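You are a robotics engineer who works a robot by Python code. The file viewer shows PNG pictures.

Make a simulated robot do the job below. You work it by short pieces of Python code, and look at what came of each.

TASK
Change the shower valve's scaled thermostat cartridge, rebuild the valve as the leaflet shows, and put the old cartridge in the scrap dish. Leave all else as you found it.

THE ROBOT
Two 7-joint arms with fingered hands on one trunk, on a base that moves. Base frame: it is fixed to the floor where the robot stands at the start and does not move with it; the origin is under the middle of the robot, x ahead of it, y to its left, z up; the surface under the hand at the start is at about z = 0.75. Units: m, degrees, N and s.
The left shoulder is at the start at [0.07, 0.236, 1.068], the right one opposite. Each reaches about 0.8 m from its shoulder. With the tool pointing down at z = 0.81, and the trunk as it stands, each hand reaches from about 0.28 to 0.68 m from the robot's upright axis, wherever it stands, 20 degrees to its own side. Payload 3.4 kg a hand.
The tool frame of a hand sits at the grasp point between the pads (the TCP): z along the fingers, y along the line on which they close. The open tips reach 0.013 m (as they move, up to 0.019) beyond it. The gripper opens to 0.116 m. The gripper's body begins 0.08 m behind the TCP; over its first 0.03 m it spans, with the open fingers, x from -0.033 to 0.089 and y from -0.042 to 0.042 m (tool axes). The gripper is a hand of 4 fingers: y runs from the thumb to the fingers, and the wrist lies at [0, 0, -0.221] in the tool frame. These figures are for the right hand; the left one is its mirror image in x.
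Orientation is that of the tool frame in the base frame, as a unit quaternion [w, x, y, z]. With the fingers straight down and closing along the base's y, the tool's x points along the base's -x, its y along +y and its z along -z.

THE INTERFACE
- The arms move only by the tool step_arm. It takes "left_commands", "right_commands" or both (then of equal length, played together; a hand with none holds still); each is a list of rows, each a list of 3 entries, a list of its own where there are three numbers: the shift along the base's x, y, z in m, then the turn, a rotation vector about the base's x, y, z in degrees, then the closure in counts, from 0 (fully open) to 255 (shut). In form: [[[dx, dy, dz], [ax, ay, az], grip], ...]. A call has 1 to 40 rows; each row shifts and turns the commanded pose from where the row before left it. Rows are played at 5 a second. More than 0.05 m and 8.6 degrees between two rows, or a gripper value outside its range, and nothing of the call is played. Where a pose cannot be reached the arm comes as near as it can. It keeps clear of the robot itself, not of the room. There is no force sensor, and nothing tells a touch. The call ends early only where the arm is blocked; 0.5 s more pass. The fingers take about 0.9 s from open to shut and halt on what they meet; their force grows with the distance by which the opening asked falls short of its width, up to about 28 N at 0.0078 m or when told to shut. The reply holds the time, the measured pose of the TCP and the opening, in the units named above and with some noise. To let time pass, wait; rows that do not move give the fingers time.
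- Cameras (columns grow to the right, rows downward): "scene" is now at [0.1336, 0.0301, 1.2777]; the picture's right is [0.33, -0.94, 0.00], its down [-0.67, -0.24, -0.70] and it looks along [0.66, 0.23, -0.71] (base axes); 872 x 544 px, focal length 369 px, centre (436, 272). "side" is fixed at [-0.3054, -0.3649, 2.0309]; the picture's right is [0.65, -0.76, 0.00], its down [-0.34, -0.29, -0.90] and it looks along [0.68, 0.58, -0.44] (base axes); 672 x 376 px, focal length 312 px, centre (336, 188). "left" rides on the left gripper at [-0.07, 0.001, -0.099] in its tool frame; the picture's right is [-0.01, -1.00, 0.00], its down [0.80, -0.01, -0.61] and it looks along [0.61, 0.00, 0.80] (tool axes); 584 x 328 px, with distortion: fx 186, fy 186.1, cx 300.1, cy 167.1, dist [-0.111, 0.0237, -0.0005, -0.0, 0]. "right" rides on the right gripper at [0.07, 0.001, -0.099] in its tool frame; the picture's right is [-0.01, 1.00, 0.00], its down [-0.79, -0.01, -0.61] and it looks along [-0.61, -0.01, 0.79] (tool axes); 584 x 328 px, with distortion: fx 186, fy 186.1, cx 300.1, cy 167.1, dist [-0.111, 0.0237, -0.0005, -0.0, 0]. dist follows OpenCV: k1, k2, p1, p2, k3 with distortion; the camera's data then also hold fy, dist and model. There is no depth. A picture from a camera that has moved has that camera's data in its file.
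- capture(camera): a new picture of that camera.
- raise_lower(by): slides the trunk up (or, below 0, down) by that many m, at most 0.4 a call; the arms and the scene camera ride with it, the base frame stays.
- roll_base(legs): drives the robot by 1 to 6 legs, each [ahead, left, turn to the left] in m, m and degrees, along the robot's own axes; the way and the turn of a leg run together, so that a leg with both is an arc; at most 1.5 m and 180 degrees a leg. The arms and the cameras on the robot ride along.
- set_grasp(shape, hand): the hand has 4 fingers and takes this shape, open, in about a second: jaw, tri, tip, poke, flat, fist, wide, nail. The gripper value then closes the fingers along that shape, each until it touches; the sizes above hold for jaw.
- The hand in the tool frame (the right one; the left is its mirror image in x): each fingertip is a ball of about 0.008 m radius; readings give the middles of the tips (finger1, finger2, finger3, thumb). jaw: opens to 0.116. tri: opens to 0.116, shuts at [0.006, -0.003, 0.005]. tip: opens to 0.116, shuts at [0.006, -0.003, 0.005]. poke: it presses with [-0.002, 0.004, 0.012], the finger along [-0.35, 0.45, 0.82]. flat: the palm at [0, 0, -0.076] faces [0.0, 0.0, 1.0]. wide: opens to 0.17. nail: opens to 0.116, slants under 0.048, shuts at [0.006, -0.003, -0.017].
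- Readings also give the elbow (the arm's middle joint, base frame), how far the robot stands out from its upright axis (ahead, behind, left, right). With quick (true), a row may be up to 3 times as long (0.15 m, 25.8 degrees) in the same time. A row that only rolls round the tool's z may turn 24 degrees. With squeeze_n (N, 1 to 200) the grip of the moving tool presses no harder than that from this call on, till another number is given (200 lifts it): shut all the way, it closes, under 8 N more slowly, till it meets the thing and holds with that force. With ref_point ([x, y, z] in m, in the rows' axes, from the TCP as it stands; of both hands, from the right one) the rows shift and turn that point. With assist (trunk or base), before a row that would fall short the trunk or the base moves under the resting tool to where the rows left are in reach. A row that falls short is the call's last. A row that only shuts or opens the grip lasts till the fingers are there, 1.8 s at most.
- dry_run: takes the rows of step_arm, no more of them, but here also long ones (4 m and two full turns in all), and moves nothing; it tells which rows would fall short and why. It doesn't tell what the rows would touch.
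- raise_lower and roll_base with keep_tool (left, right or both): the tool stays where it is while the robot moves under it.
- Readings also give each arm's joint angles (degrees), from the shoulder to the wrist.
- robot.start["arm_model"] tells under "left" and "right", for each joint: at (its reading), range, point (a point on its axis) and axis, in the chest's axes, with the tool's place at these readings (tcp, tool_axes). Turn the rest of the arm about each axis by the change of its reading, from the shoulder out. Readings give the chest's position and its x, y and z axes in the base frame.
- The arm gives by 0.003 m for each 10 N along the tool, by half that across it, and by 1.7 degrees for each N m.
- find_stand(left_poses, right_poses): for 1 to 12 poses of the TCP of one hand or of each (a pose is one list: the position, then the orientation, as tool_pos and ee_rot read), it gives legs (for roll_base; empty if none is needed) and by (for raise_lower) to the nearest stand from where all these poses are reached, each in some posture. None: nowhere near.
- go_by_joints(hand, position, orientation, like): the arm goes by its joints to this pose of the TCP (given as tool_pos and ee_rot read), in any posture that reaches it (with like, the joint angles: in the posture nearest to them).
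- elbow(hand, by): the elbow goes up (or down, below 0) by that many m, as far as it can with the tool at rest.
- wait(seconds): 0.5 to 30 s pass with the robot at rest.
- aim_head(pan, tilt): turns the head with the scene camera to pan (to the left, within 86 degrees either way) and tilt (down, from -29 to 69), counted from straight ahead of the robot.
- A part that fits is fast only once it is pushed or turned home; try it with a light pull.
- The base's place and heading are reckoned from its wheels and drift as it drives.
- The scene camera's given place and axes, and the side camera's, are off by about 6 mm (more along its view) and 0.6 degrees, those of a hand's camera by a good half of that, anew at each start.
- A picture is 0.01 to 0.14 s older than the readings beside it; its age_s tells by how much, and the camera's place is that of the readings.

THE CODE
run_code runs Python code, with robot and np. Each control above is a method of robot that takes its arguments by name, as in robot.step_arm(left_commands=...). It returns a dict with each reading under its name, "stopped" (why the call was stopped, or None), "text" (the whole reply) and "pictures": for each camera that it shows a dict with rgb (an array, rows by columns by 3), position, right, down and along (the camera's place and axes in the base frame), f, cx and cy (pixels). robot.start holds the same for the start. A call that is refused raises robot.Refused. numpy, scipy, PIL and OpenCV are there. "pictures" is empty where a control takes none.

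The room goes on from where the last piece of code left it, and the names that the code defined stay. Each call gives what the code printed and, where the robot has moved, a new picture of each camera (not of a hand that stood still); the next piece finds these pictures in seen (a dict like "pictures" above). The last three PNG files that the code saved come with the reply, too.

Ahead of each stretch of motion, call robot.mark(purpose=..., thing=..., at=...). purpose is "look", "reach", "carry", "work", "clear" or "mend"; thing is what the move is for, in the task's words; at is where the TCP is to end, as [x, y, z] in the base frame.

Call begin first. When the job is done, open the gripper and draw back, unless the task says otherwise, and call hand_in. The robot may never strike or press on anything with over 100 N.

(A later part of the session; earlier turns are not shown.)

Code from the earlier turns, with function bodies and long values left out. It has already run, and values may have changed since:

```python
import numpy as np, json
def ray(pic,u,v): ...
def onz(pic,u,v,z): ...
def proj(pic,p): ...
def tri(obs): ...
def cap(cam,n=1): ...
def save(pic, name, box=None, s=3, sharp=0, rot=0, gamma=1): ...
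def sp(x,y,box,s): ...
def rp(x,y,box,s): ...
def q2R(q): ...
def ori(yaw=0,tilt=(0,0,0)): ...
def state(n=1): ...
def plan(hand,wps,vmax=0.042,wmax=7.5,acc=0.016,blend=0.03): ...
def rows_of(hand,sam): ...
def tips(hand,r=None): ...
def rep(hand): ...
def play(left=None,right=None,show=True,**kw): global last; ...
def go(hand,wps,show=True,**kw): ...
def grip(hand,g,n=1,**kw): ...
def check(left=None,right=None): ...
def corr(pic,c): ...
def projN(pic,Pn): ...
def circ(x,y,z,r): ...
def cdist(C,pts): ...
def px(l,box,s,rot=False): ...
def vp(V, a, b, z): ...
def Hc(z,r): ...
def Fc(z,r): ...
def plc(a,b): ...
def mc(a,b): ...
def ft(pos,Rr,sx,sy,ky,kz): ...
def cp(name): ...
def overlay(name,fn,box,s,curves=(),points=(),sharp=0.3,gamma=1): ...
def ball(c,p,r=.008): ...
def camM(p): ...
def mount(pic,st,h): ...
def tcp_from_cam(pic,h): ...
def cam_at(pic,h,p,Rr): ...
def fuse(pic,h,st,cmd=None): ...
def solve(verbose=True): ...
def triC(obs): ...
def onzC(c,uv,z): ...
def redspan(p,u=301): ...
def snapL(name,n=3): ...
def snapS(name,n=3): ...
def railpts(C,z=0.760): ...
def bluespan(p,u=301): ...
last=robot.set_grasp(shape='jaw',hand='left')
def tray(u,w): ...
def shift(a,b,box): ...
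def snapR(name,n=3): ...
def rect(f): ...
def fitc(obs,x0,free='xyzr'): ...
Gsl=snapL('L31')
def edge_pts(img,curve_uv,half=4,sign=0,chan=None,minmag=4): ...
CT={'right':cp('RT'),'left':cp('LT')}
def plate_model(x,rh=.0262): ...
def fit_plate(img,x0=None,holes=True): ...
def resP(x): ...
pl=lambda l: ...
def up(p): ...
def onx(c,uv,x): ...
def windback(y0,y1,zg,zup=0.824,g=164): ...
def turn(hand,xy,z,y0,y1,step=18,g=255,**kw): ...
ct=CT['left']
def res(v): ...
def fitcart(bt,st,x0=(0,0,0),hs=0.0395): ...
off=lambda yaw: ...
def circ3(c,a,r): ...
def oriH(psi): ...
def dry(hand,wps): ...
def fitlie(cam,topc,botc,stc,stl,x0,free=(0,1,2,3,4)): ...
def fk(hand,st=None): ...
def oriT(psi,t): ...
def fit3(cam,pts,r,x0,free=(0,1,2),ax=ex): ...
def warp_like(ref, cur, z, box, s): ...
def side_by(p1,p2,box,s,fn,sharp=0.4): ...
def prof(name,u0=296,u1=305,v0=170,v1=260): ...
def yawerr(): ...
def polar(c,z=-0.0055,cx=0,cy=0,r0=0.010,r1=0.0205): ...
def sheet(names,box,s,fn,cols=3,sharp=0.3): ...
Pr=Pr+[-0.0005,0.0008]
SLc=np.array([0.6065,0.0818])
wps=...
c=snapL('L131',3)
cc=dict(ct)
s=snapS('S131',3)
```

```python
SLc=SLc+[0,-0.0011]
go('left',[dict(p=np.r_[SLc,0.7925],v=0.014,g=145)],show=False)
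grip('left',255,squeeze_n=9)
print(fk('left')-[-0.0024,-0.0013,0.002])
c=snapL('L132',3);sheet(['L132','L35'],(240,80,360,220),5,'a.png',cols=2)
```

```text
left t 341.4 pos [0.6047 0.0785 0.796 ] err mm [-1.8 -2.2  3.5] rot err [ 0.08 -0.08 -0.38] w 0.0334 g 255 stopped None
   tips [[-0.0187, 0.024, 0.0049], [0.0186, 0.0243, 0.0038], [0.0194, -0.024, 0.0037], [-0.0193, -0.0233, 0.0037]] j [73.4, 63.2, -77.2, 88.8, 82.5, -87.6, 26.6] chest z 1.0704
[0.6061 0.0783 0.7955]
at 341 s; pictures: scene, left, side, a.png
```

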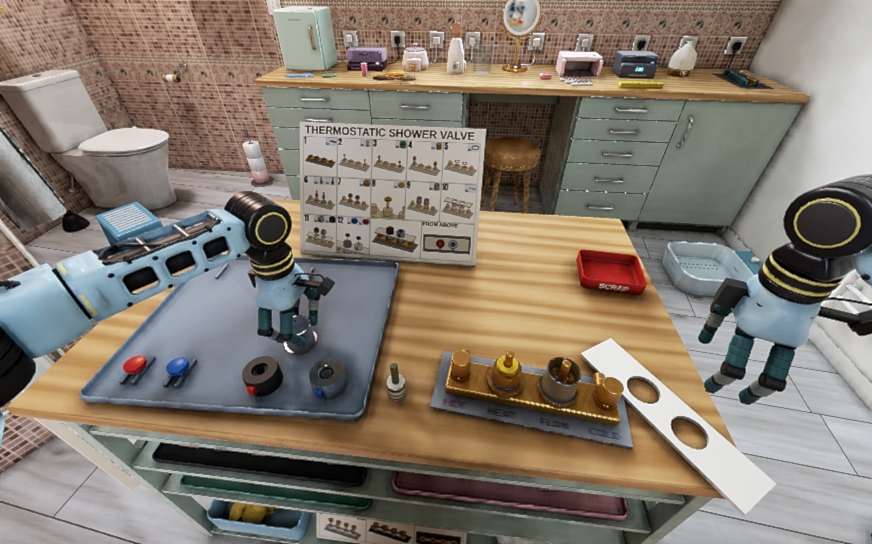

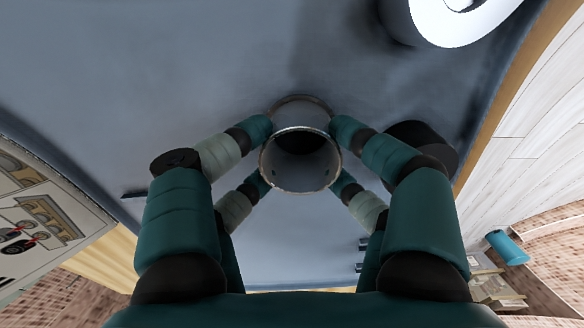

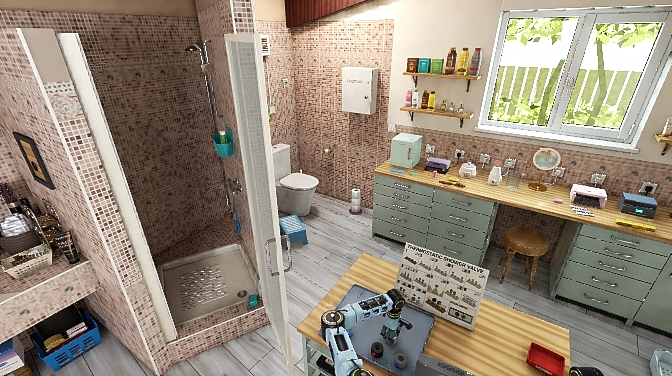

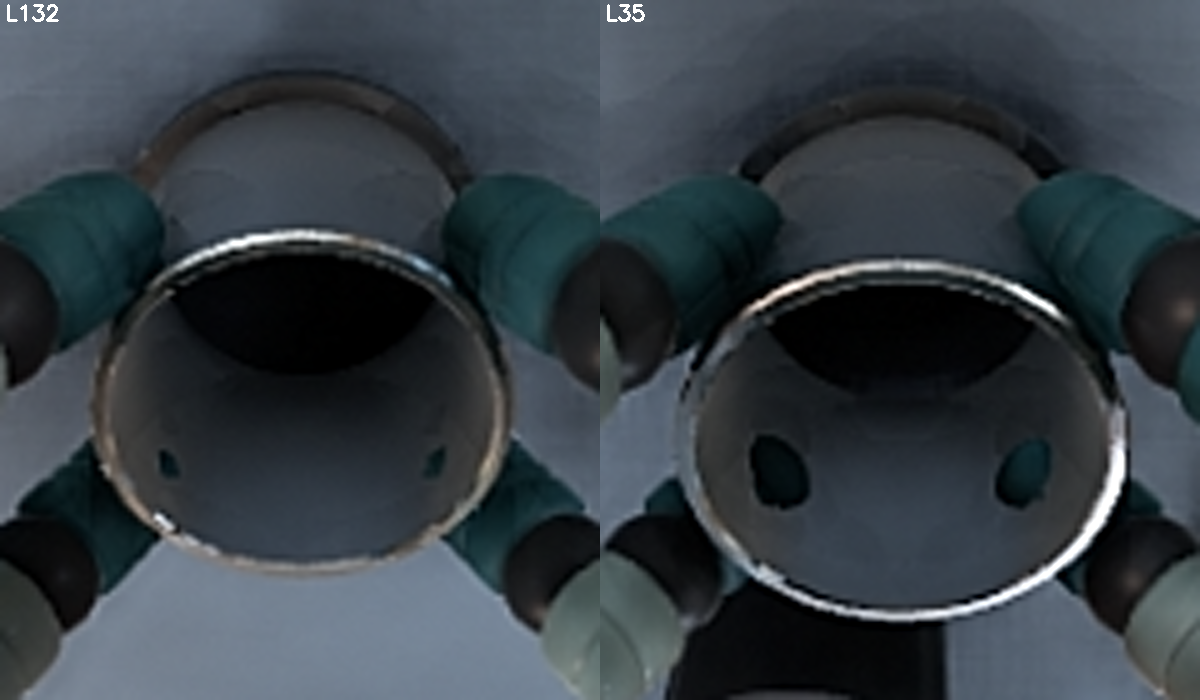

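```python
robot.mark(purpose='carry',thing='chrome sleeve',at=[0.6,-0.288,0.825])
Ps=np.array([0.6000,-0.2879])
go('left',[dict(p=np.r_[SLc,0.815],v=0.012,b=0.008),dict(p=[0.606,0.03,0.885],v=0.035,b=0.03),dict(p=np.r_[Ps,0.905],v=0.038,b=0.01),dict(p=np.r_[Ps,0.860],v=0.014)],acc=0.01)
print(fk('left')-[-0.0024,-0.0013,0.002])
c=snapL('L133',3);cc=dict(ct);cc['rgb']=c['rgb']
overlay(cc,'a.png',(245,70,355,205),8,curves=[circ(0,0,-0.004,0.0251),circ(0,0,0.040,0.028),circ(0,0,0.860-0.8485,0.006),circ(0,0,0.860-0.784,0.0297),circ(0,0,0.860-0.823,0.0157)])
s=snapS('S133',3);save(s,'b.png',(465,310,565,410),9,sharp=0.4)
```

```text
left t 346.4 pos [ 0.5987 -0.2922  0.8622] err mm [-1.3 -4.3  2.2] rot err [ 0.08 -0.08 -0.38] w 0.0333 g 255 stopped None
   tips [[-0.0187, 0.024, 0.0049], [0.0186, 0.0243, 0.0038], [0.0194, -0.024, 0.0037], [-0.0193, -0.0233, 0.0037]] j [84.9, 10.6, -79.8, 77.1, 82.8, -97.8, 67.3] chest z 1.0669
[ 0.5992 -0.2912  0.862 ]
at 346 s; pictures: scene, left, side, a.png, b.png
```

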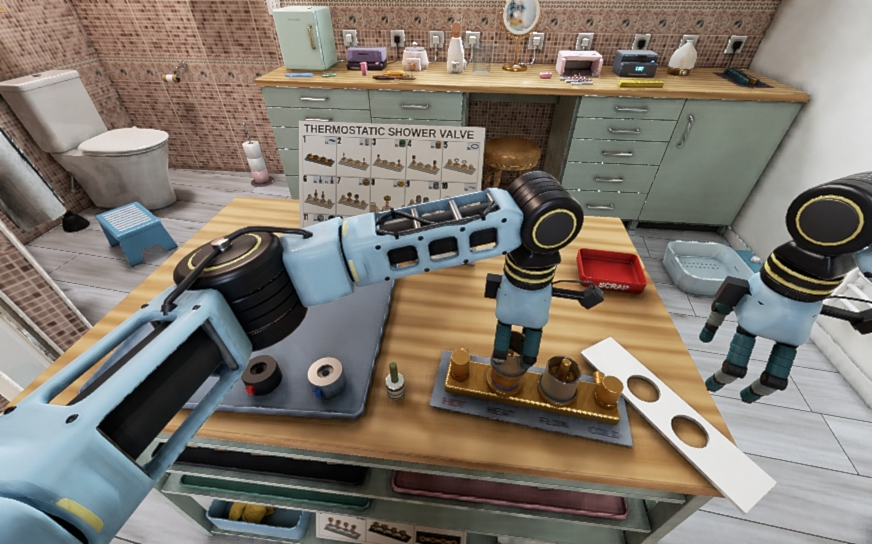

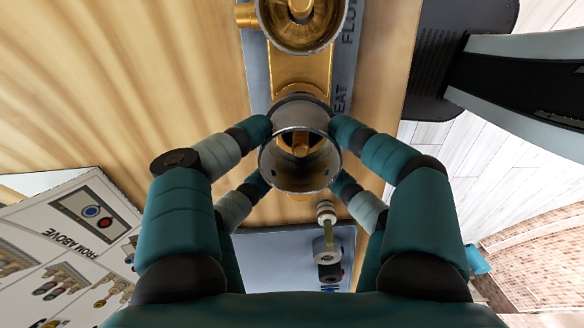

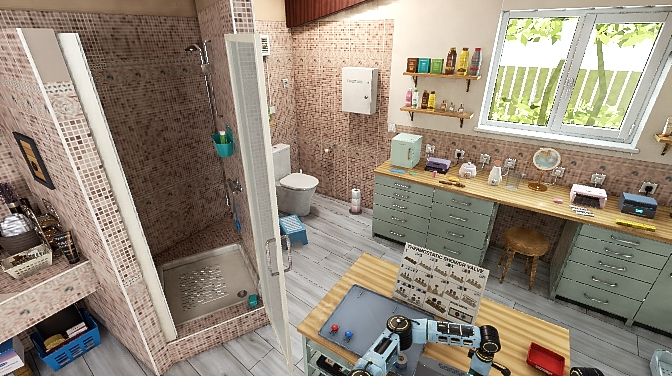

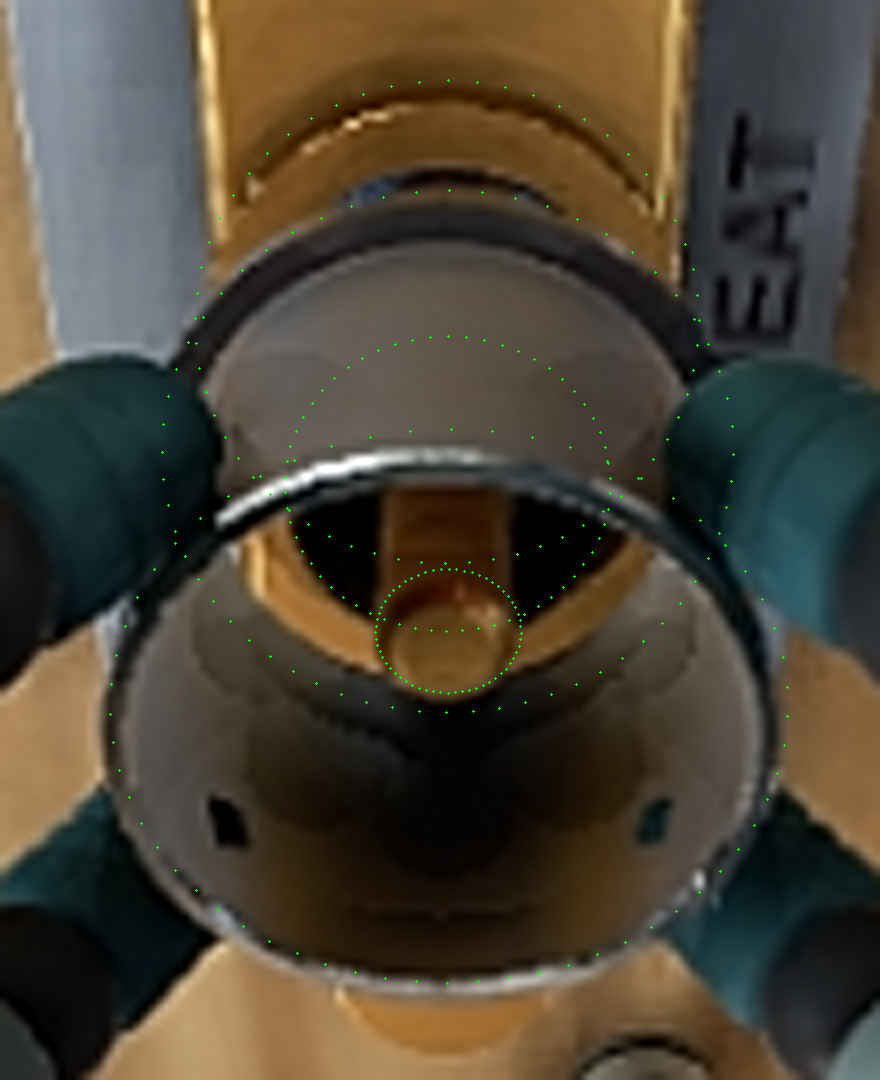

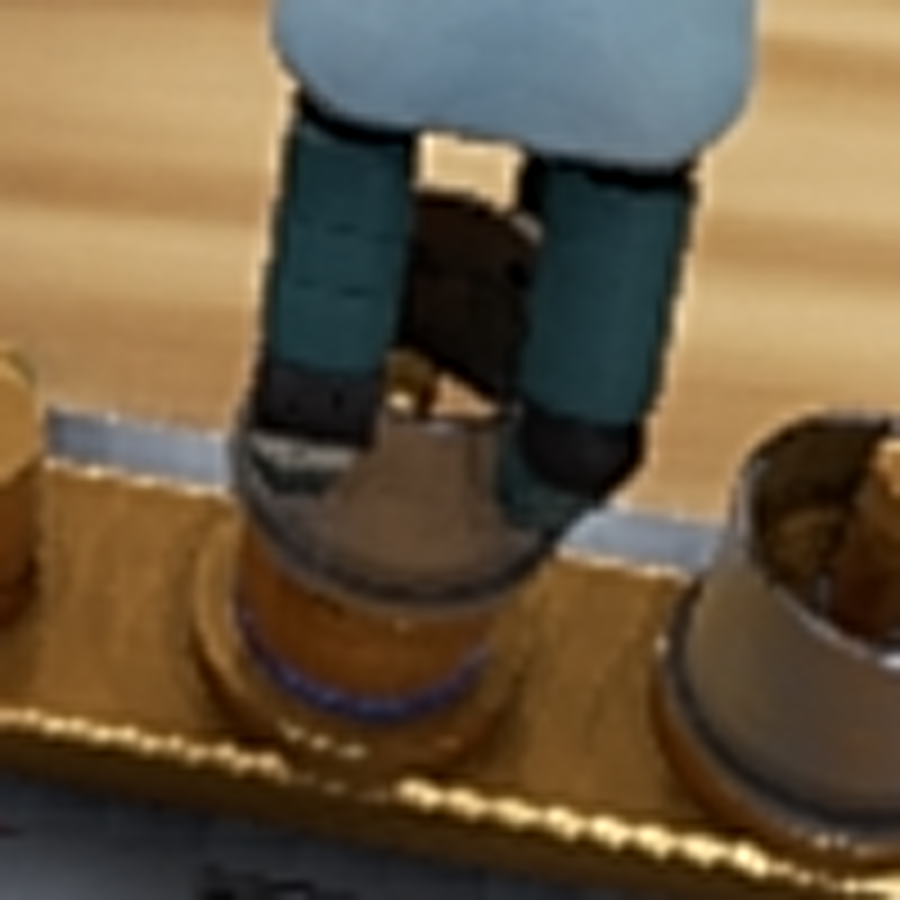

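```python
Ps=Ps+[-0.0005,0.0007]
go('left',[dict(p=np.r_[Ps,0.845],v=0.005,b=0.001),dict(p=np.r_[Ps,0.828],v=0.006)])
print(fk('left')-[-0.0024,-0.0013,0.002]);c=snapL('L134',2)
if last['left_tool_pos'][2]<0.8325:
    robot.mark(purpose='work',thing='chrome sleeve',at=[0.6,-0.288,0.822])
    go('left',[dict(p=np.r_[Ps,0.8185],v=0.003)])
    print(fk('left')-[-0.0024,-0.0013,0.002])
c=snapL('L135',3);sheet(['L134','L135',Gsl],(240,75,360,215),4,'a.png')
s=snapS('S135',3);save(s,'b.png',(465,320,595,420),8,sharp=0.4)
```

```text
left t 348.0 pos [ 0.5975 -0.2894  0.8288] err mm [-2.  -2.2  0.8] rot err [ 0.   -0.16 -0.38] w 0.0333 g 255 stopped None
   tips [[-0.0187, 0.024, 0.0049], [0.0186, 0.0243, 0.0038], [0.0188, -0.0228, 0.0038], [-0.0193, -0.0233, 0.0037]] j [81.6, 11.6, -81.4, 78.2, 80.3, -94.8, 67.3] chest z 1.0669
[ 0.598  -0.2889  0.8292]
left t 349.0 pos [ 0.5974 -0.2903  0.8246] err mm [-2.1 -3.1  6.1] rot err [ 0.08 -0.08 -0.22] w 0.034 g 255 stopped None
   tips [[-0.0192, 0.024, 0.0048], [0.0186, 0.0243, 0.0038], [0.0188, -0.0228, 0.0038], [-0.0193, -0.0233, 0.0037]] j [81.0, 11.4, -81.7, 77.9, 79.7, -94.3, 67.2] chest z 1.0669
[ 0.5983 -0.29    0.8234]
at 349 s; pictures: scene, left, side, a.png, b.png
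```

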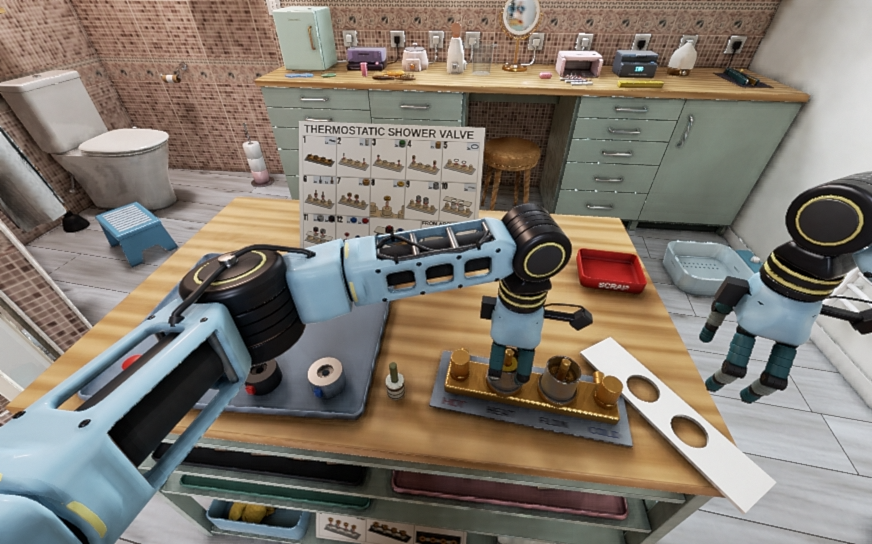

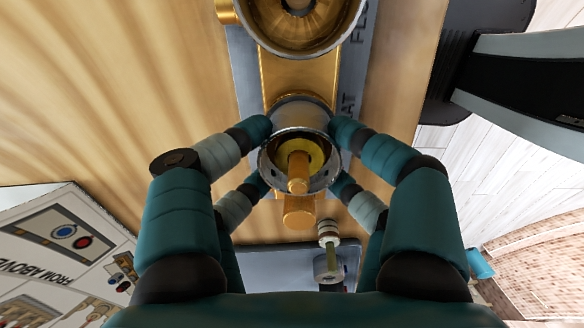

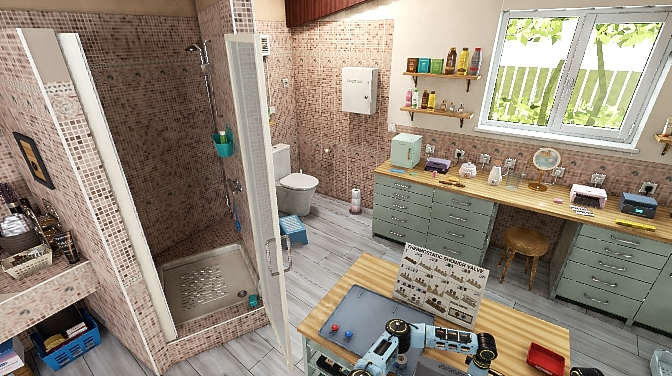

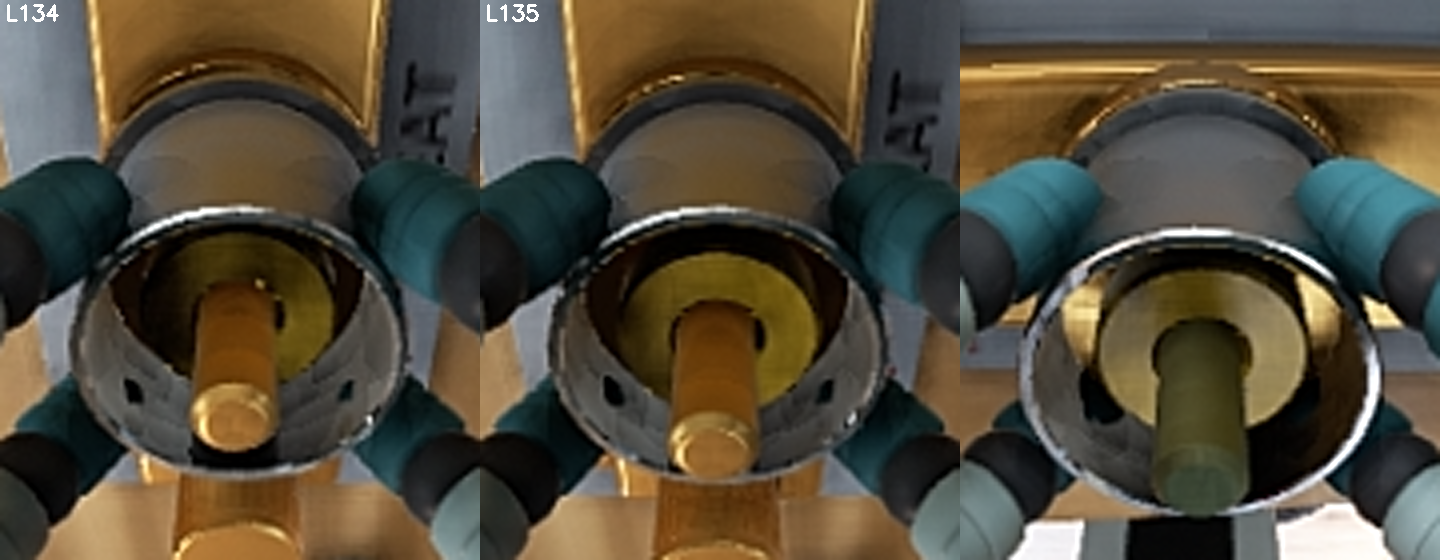

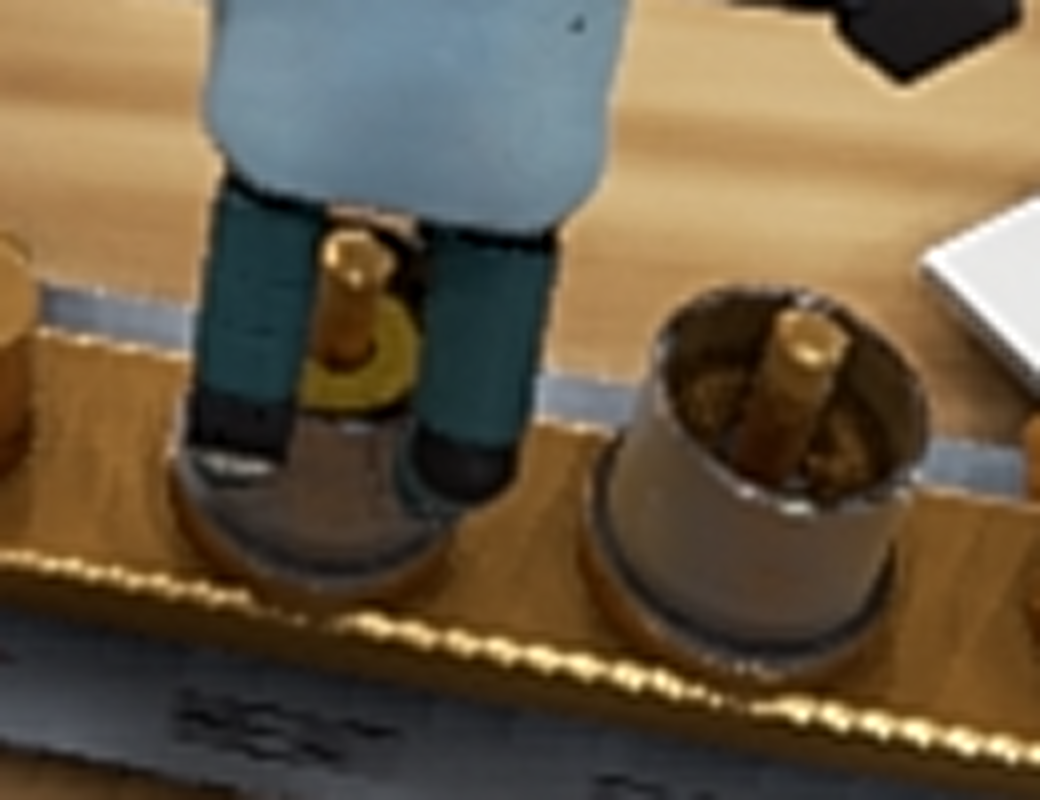

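```python
robot.mark(purpose='clear',thing='chrome sleeve',at=[0.6,-0.288,0.87])
play(left=[(np.r_[Ps,0.8225],ori(-88),255),(np.r_[Ps,0.8225],ori(-88),140)])
c=snapL('L136',3);sheet(['L135','L136'],(240,75,360,215),4,'a.png',cols=2)
r=snapR('R136',4);s=snapS('S136',4)
save(r,'b.png',(200,0,420,220),5,sharp=0.3);save(s,'c.png',(570,325,790,520),5,sharp=0.3)
```

```text
left t 350.3 pos [ 0.5978 -0.2896  0.8235] err mm [-1.7 -2.4  1. ] rot err [ 0.08  0.08 -0.22] w 0.0523 g 140 stopped None
   tips [[-0.0195, 0.035, 0.0042], [0.0187, 0.0343, 0.0041], [0.019, -0.0337, 0.0042], [-0.019, -0.0339, 0.0047]] j [80.9, 11.4, -81.8, 77.7, 79.7, -94.3, 67.0] chest z 1.0669
at 350 s; pictures: scene, left, side, a.png, b.png, c.png
```

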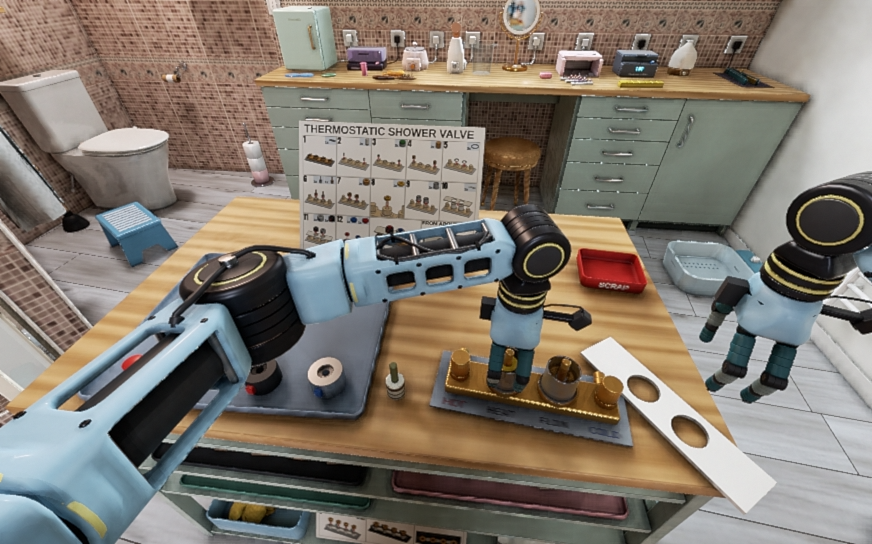

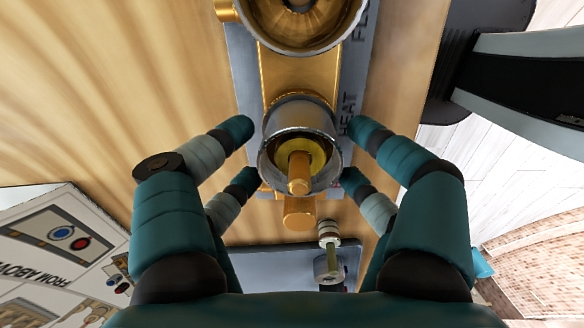

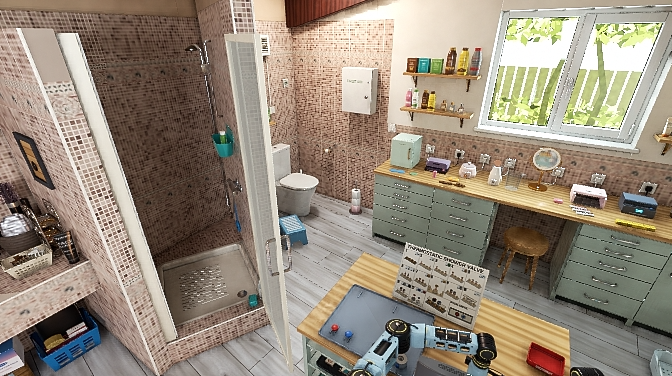

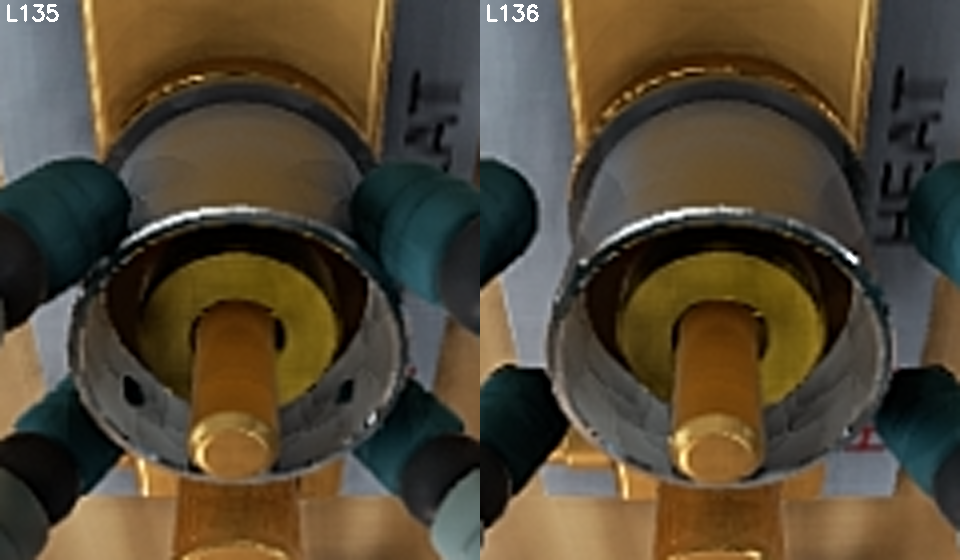

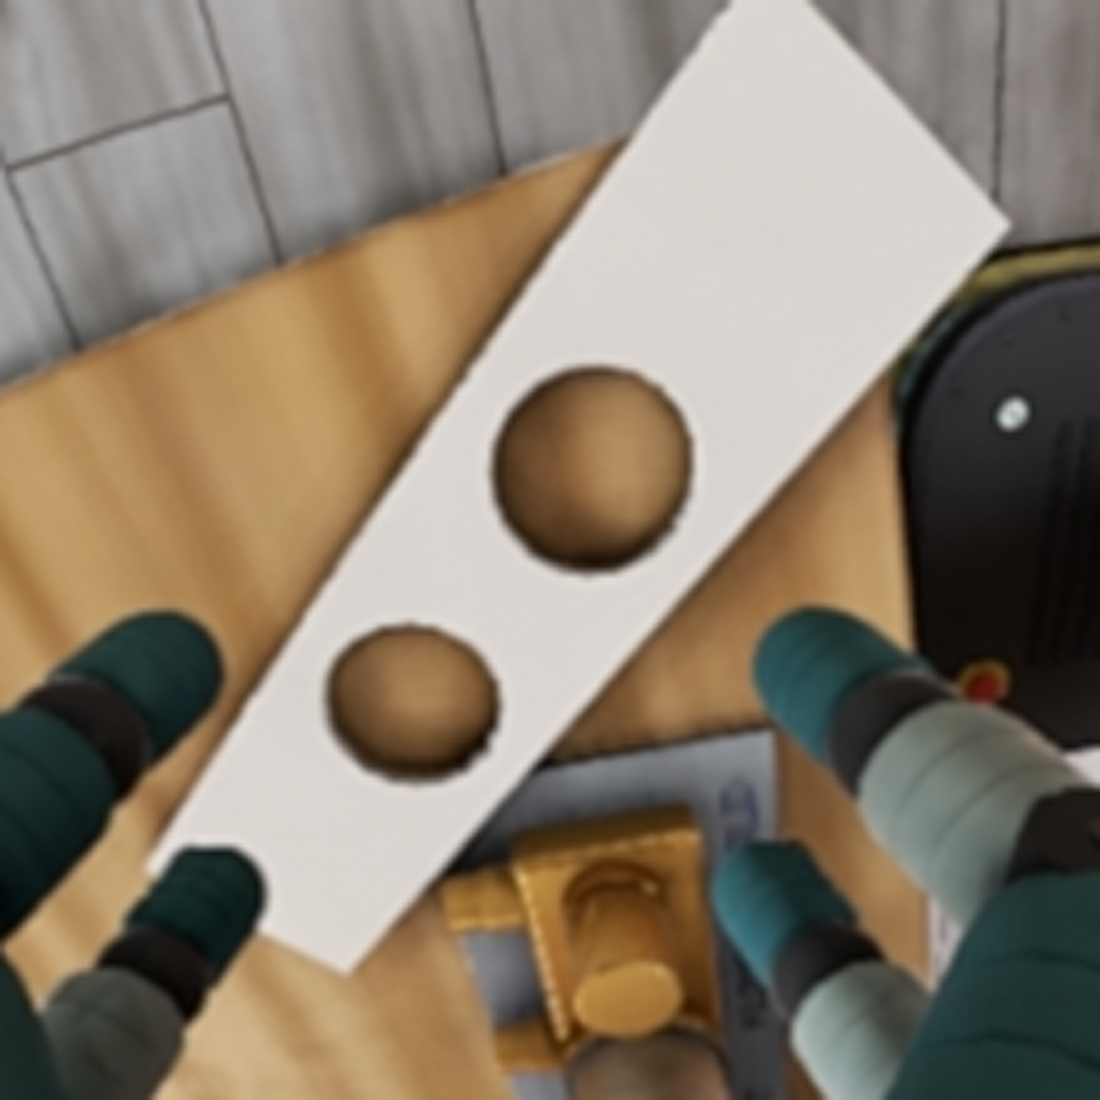

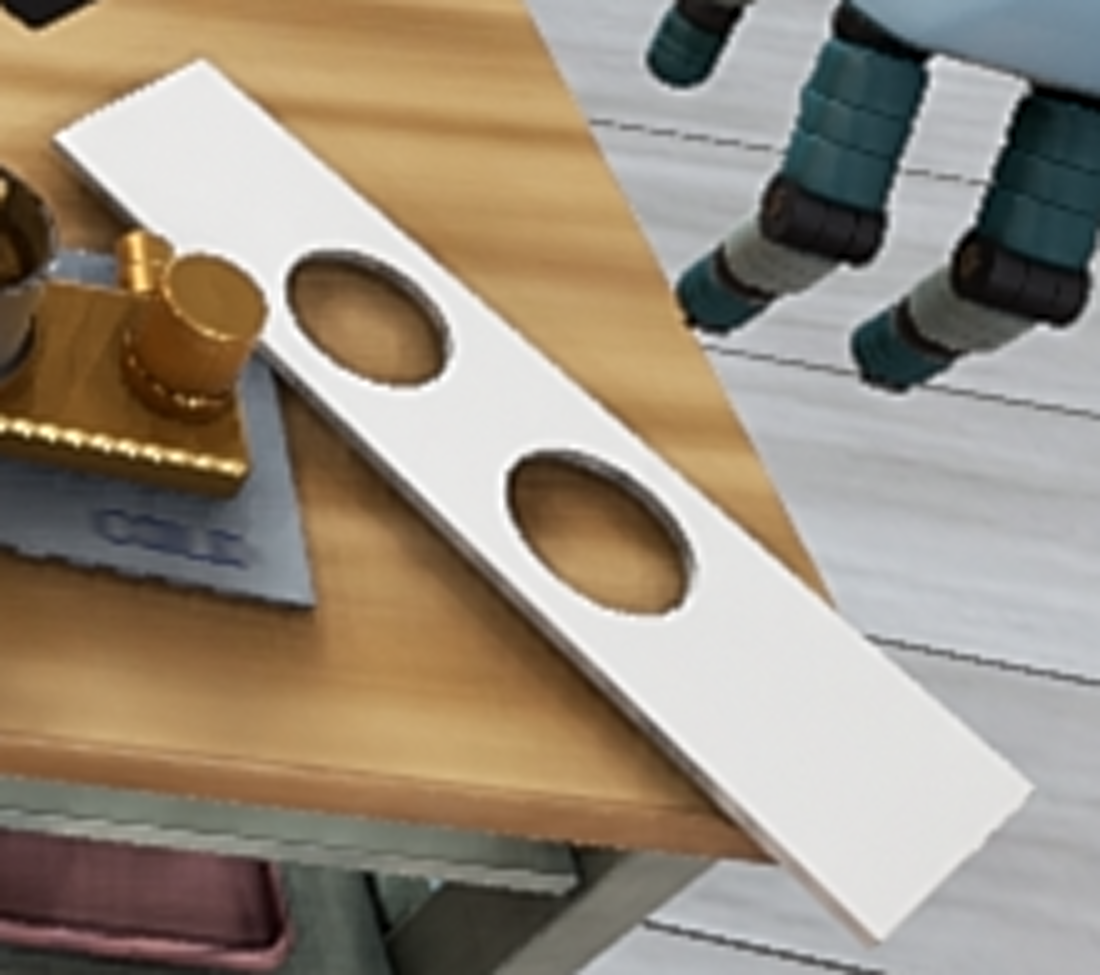

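```python
aP=np.array([np.cos(np.radians(43)),np.sin(np.radians(43))]);Cp=np.array([0.623,-0.537])-0.005*aP
robot.mark(purpose='reach',thing='cover plate',at=[float(Cp[0]),float(Cp[1]),0.764])
K1c=np.array([0.5175,0.096])
sl=plan('left',[dict(p=np.r_[Ps,0.885],R=ori(-84),v=0.025,b=0.012),dict(p=np.r_[K1c,0.872],R=ori(-6),b=0.03,g=128),dict(p=np.r_[K1c,0.812],R=ori(2),g=122,v=0.025)],wmax=8)
sr=plan('right',[dict(p=np.r_[Cp,0.845],R=ori(43),g=60,v=0.012,b=0.01),dict(p=np.r_[Cp,0.788],g=52,v=0.012)],wmax=4.5)
print(len(sl),len(sr))
play(left=sl,right=sr)
r=snapR('R137',3);c=snapL('L137',3)
x,e=fit_plate(r['rgb'],np.array([-0.005,0,0.028,0,0,0.]));print(np.round(x[:3]*1000,1),np.round(np.degrees(x[3:]),2),e)
cc=dict(CT['right']);cc['rgb']=r['rgb'];overlay(cc,'a.png',(150,0,450,260),4,curves=plate_model(x))
cur=snapS('S137',4);save(cur,'b.png',(465,320,715,450),5,sharp=0.4)
```

```text
17 14
left t 355.1 pos [0.5154 0.0939 0.8137] err mm [-2.1 -2.1  1.7] rot err [-0.    0.11 -0.05] w 0.0599 g 122 stopped None
   tips [[-0.0193, 0.0379, 0.0052], [0.0183, 0.0381, 0.0056], [0.0184, -0.0378, 0.0057], [-0.0199, -0.0378, 0.0051]] j [67.1, 82.0, -72.1, 111.4, 85.3, -86.7, 120.8] chest z 1.0731
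right t 355.1 pos [ 0.6169 -0.5427  0.7877] err mm [-2.4 -2.3 -0.3] rot err [ 0.    0.   -0.08] w 0.0919 g 52 stopped None
   tips [[0.0179, 0.0528, 0.0047], [-0.019, 0.0535, 0.0043], [-0.0189, -0.0535, 0.005], [0.0189, -0.0539, 0.0045]] j [71.8, 49.7, -76.1, 90.5, 78.3, -89.8, -93.4] chest z 1.0731
[-8.6  0.4 27.9] [-1.87 -1.27 -0.29] 0.1352954079725882
at 355 s; pictures: scene, right, left, side, a.png, b.png
```

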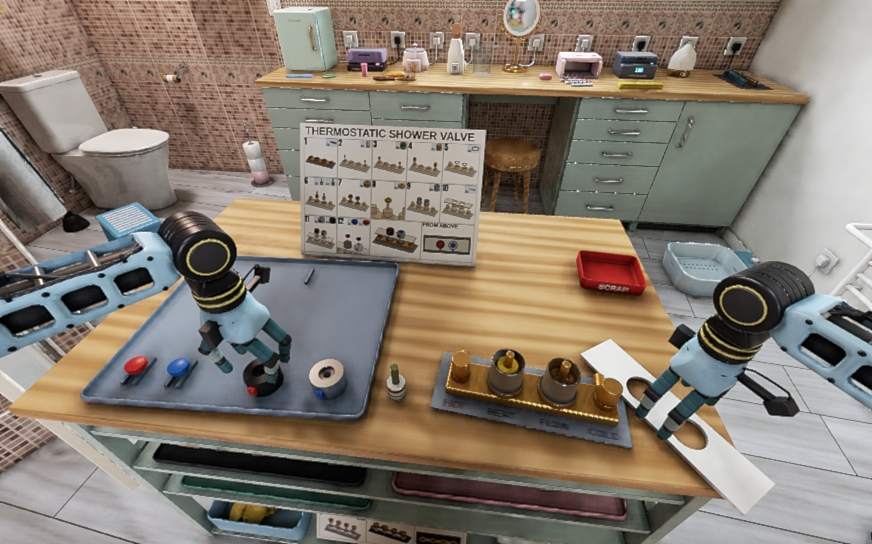

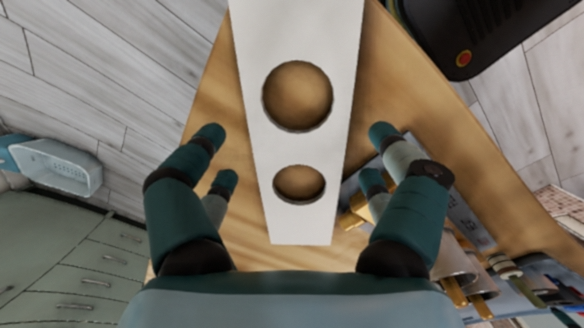

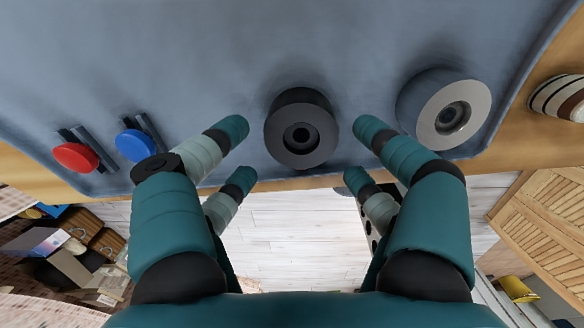

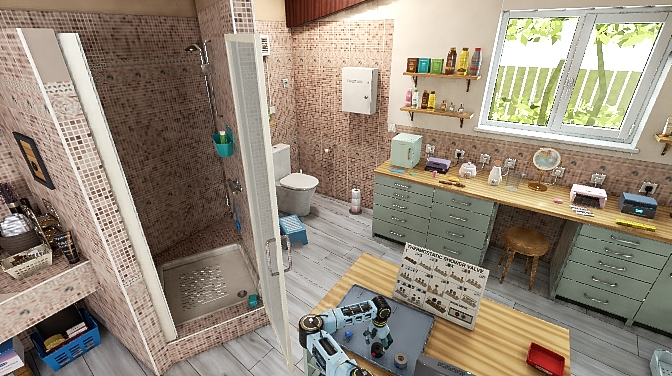

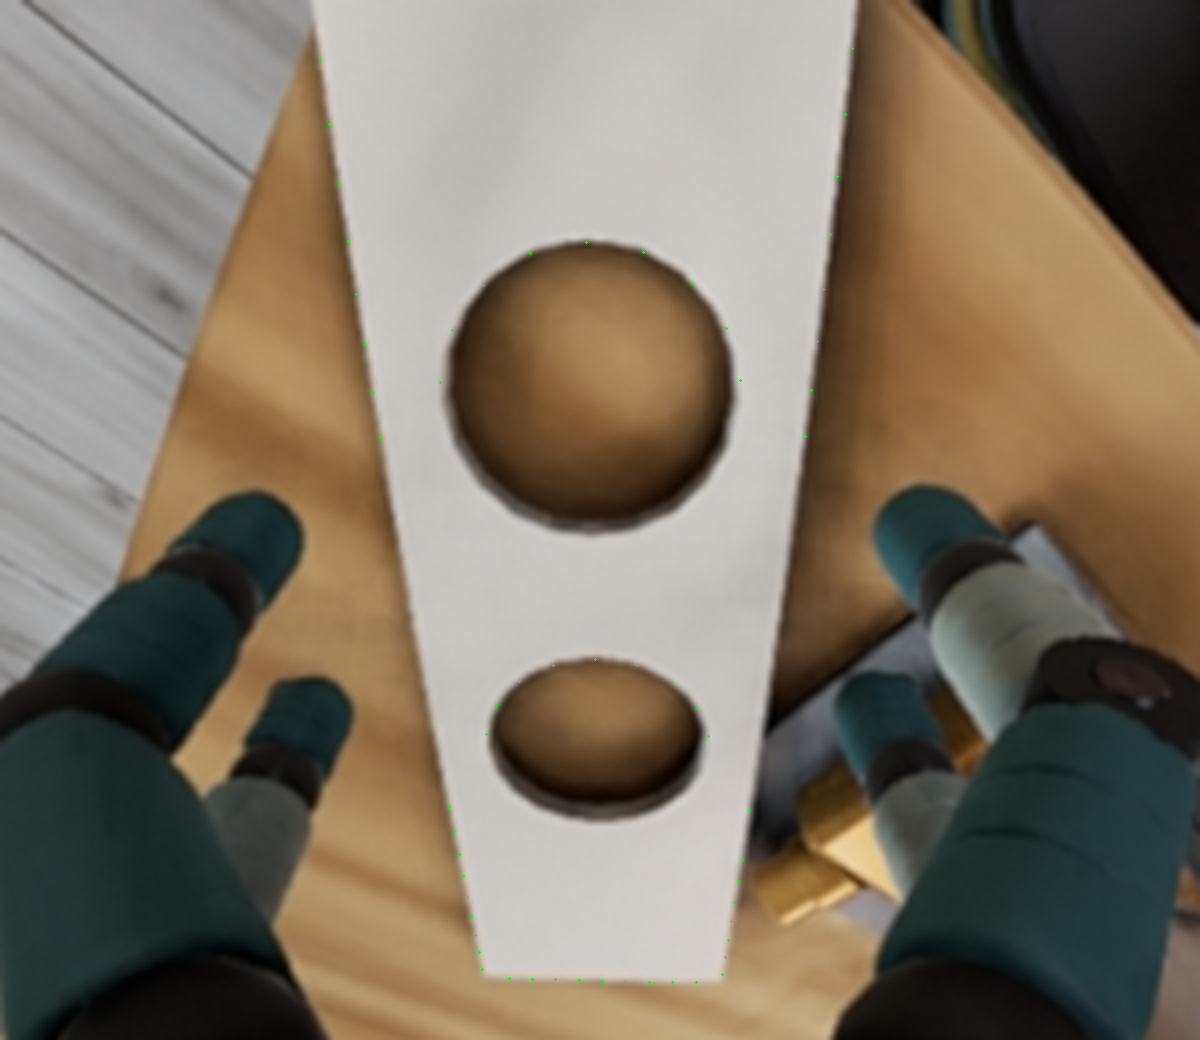

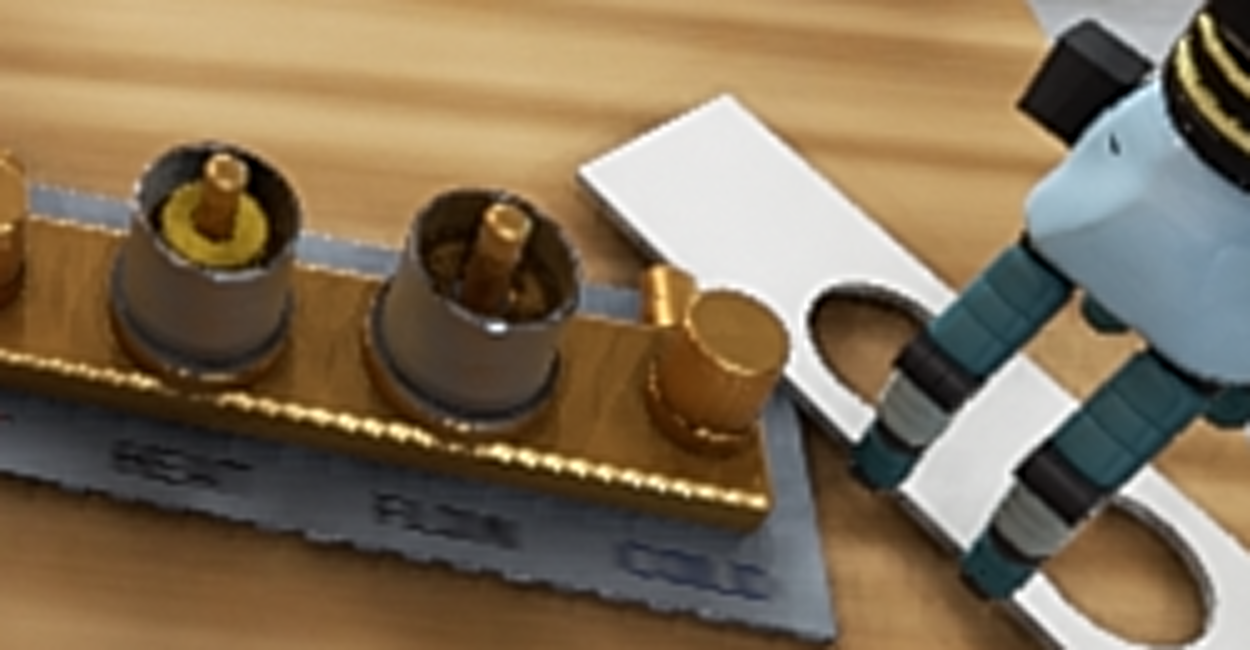

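```python
Cp2=Cp+0.0035*aP+[-0.0003,0.0003]
go('right',[dict(p=np.r_[Cp2,0.772],v=0.008,b=0.003,g=62),dict(p=np.r_[Cp2,0.7628],v=0.003,g=66)])
r=snapR('R138',2)
x,e=fit_plate(r['rgb'],np.array([-0.005,0,0.003,-0.03,-0.02,0.]));print(np.round(x[:3]*1000,1),np.round(np.degrees(x[3:]),2),e)
cc=dict(CT['right']);cc['rgb']=r['rgb'];overlay(cc,'a.png',(150,0,450,280),4,curves=plate_model(x))
print(fk('right'))
```

```text
right t 356.7 pos [ 0.6196 -0.5398  0.7643] err mm [-2.  -2.1  1.5] rot err [ 0.    0.   -0.08] w 0.086 g 66 stopped None
   tips [[0.0194, 0.0506, 0.0051], [-0.0186, 0.052, 0.0055], [-0.0191, -0.0521, 0.0048], [0.0195, -0.0512, 0.0046]] j [69.6, 48.5, -77.0, 88.7, 76.6, -87.2, -93.8] chest z 1.0731
[-5.   0.1  4.5] [-1.65 -1.33 -0.27] 0.17683106991312675
[ 0.6179 -0.5419  0.7657]
at 357 s; pictures: scene, right, side, a.png
```

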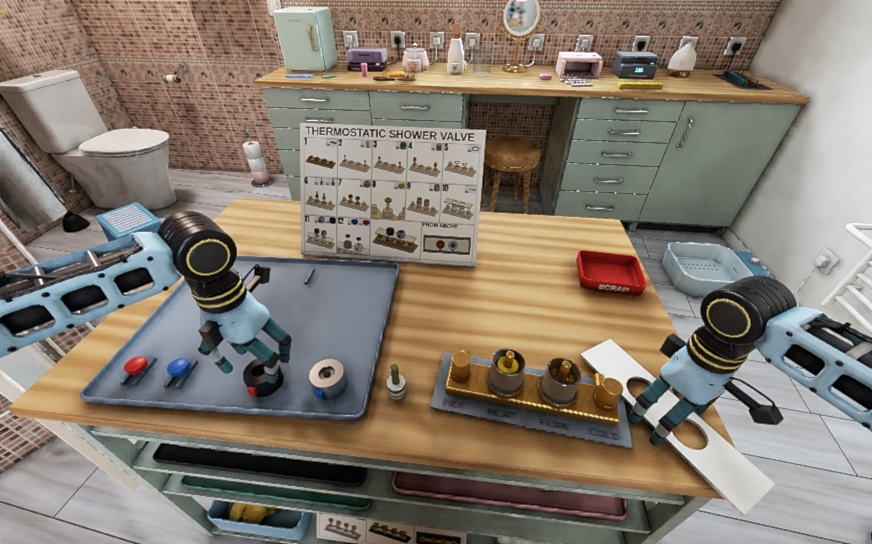

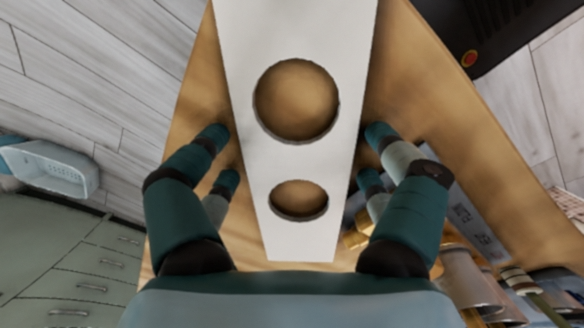

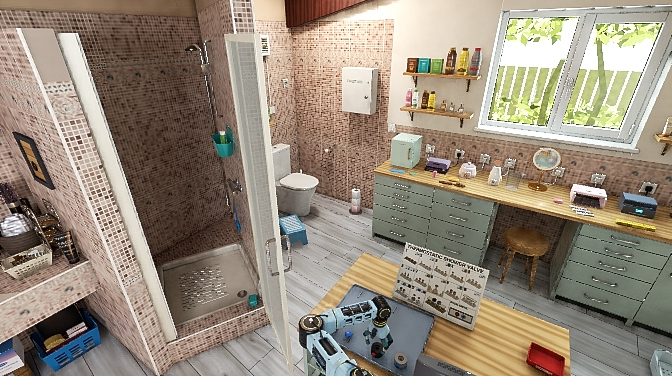

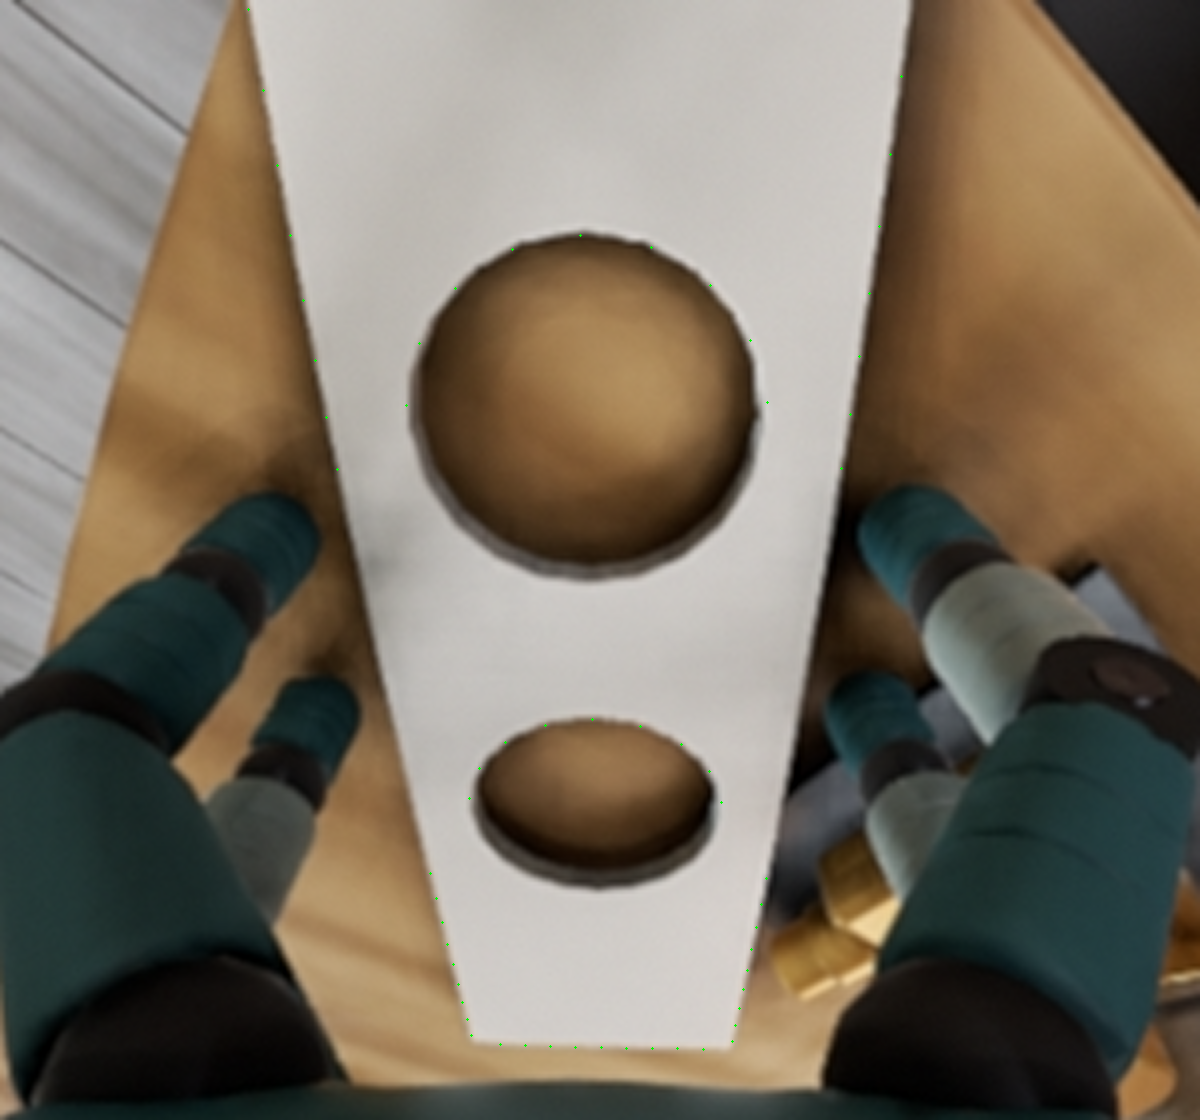

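```python
play(right=[(np.r_[Cp2,0.7612],ori(43),70)]*2)
r=snapR('R139',2);x,e=fit_plate(r['rgb'],x);print(np.round(x[:3]*1000,1),np.round(np.degrees(x[3:]),2),e)
grip('right',255,squeeze_n=8)
r=snapR('R140',3);x,e=fit_plate(r['rgb'],x);print(np.round(x[:3]*1000,1),np.round(np.degrees(x[3:]),2),e)
cc['rgb']=r['rgb'];overlay(cc,'a.png',(150,0,450,280),4,curves=plate_model(x))
cur=snapS('S140',3);save(cur,'b.png',(590,350,750,470),7,sharp=0.4)
```

```text
right t 357.2 pos [ 0.6201 -0.5404  0.7639] err mm [-1.5 -2.7  2.7] rot err [ 0.    0.   -0.08] w 0.0845 g 70 stopped None
   tips [[0.0194, 0.0506, 0.0051], [-0.0191, 0.0509, 0.0053], [-0.019, -0.05, 0.0052], [0.0195, -0.0512, 0.0046]] j [69.6, 48.2, -77.0, 88.4, 76.6, -87.1, -93.9] chest z 1.0731
[-4.3  0.3  3.8] [-1.79 -1.31 -0.26] 0.19186742087118291
right t 358.5 pos [ 0.6202 -0.5405  0.7639] err mm [-1.4 -2.8  2.7] rot err [ 0.    0.   -0.08] w 0.0715 g 255 stopped None
   tips [[0.019, 0.0451, 0.0051], [-0.0185, 0.0447, 0.0051], [-0.0196, -0.043, 0.0041], [0.0188, -0.0428, 0.0055]] j [69.6, 48.3, -77.0, 88.4, 76.5, -87.1, -93.9] chest z 1.0731
[-4.   1.   3.6] [-1.69 -1.28 -0.08] 0.1825174677845231
at 358 s; pictures: scene, right, side, a.png, b.png
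```

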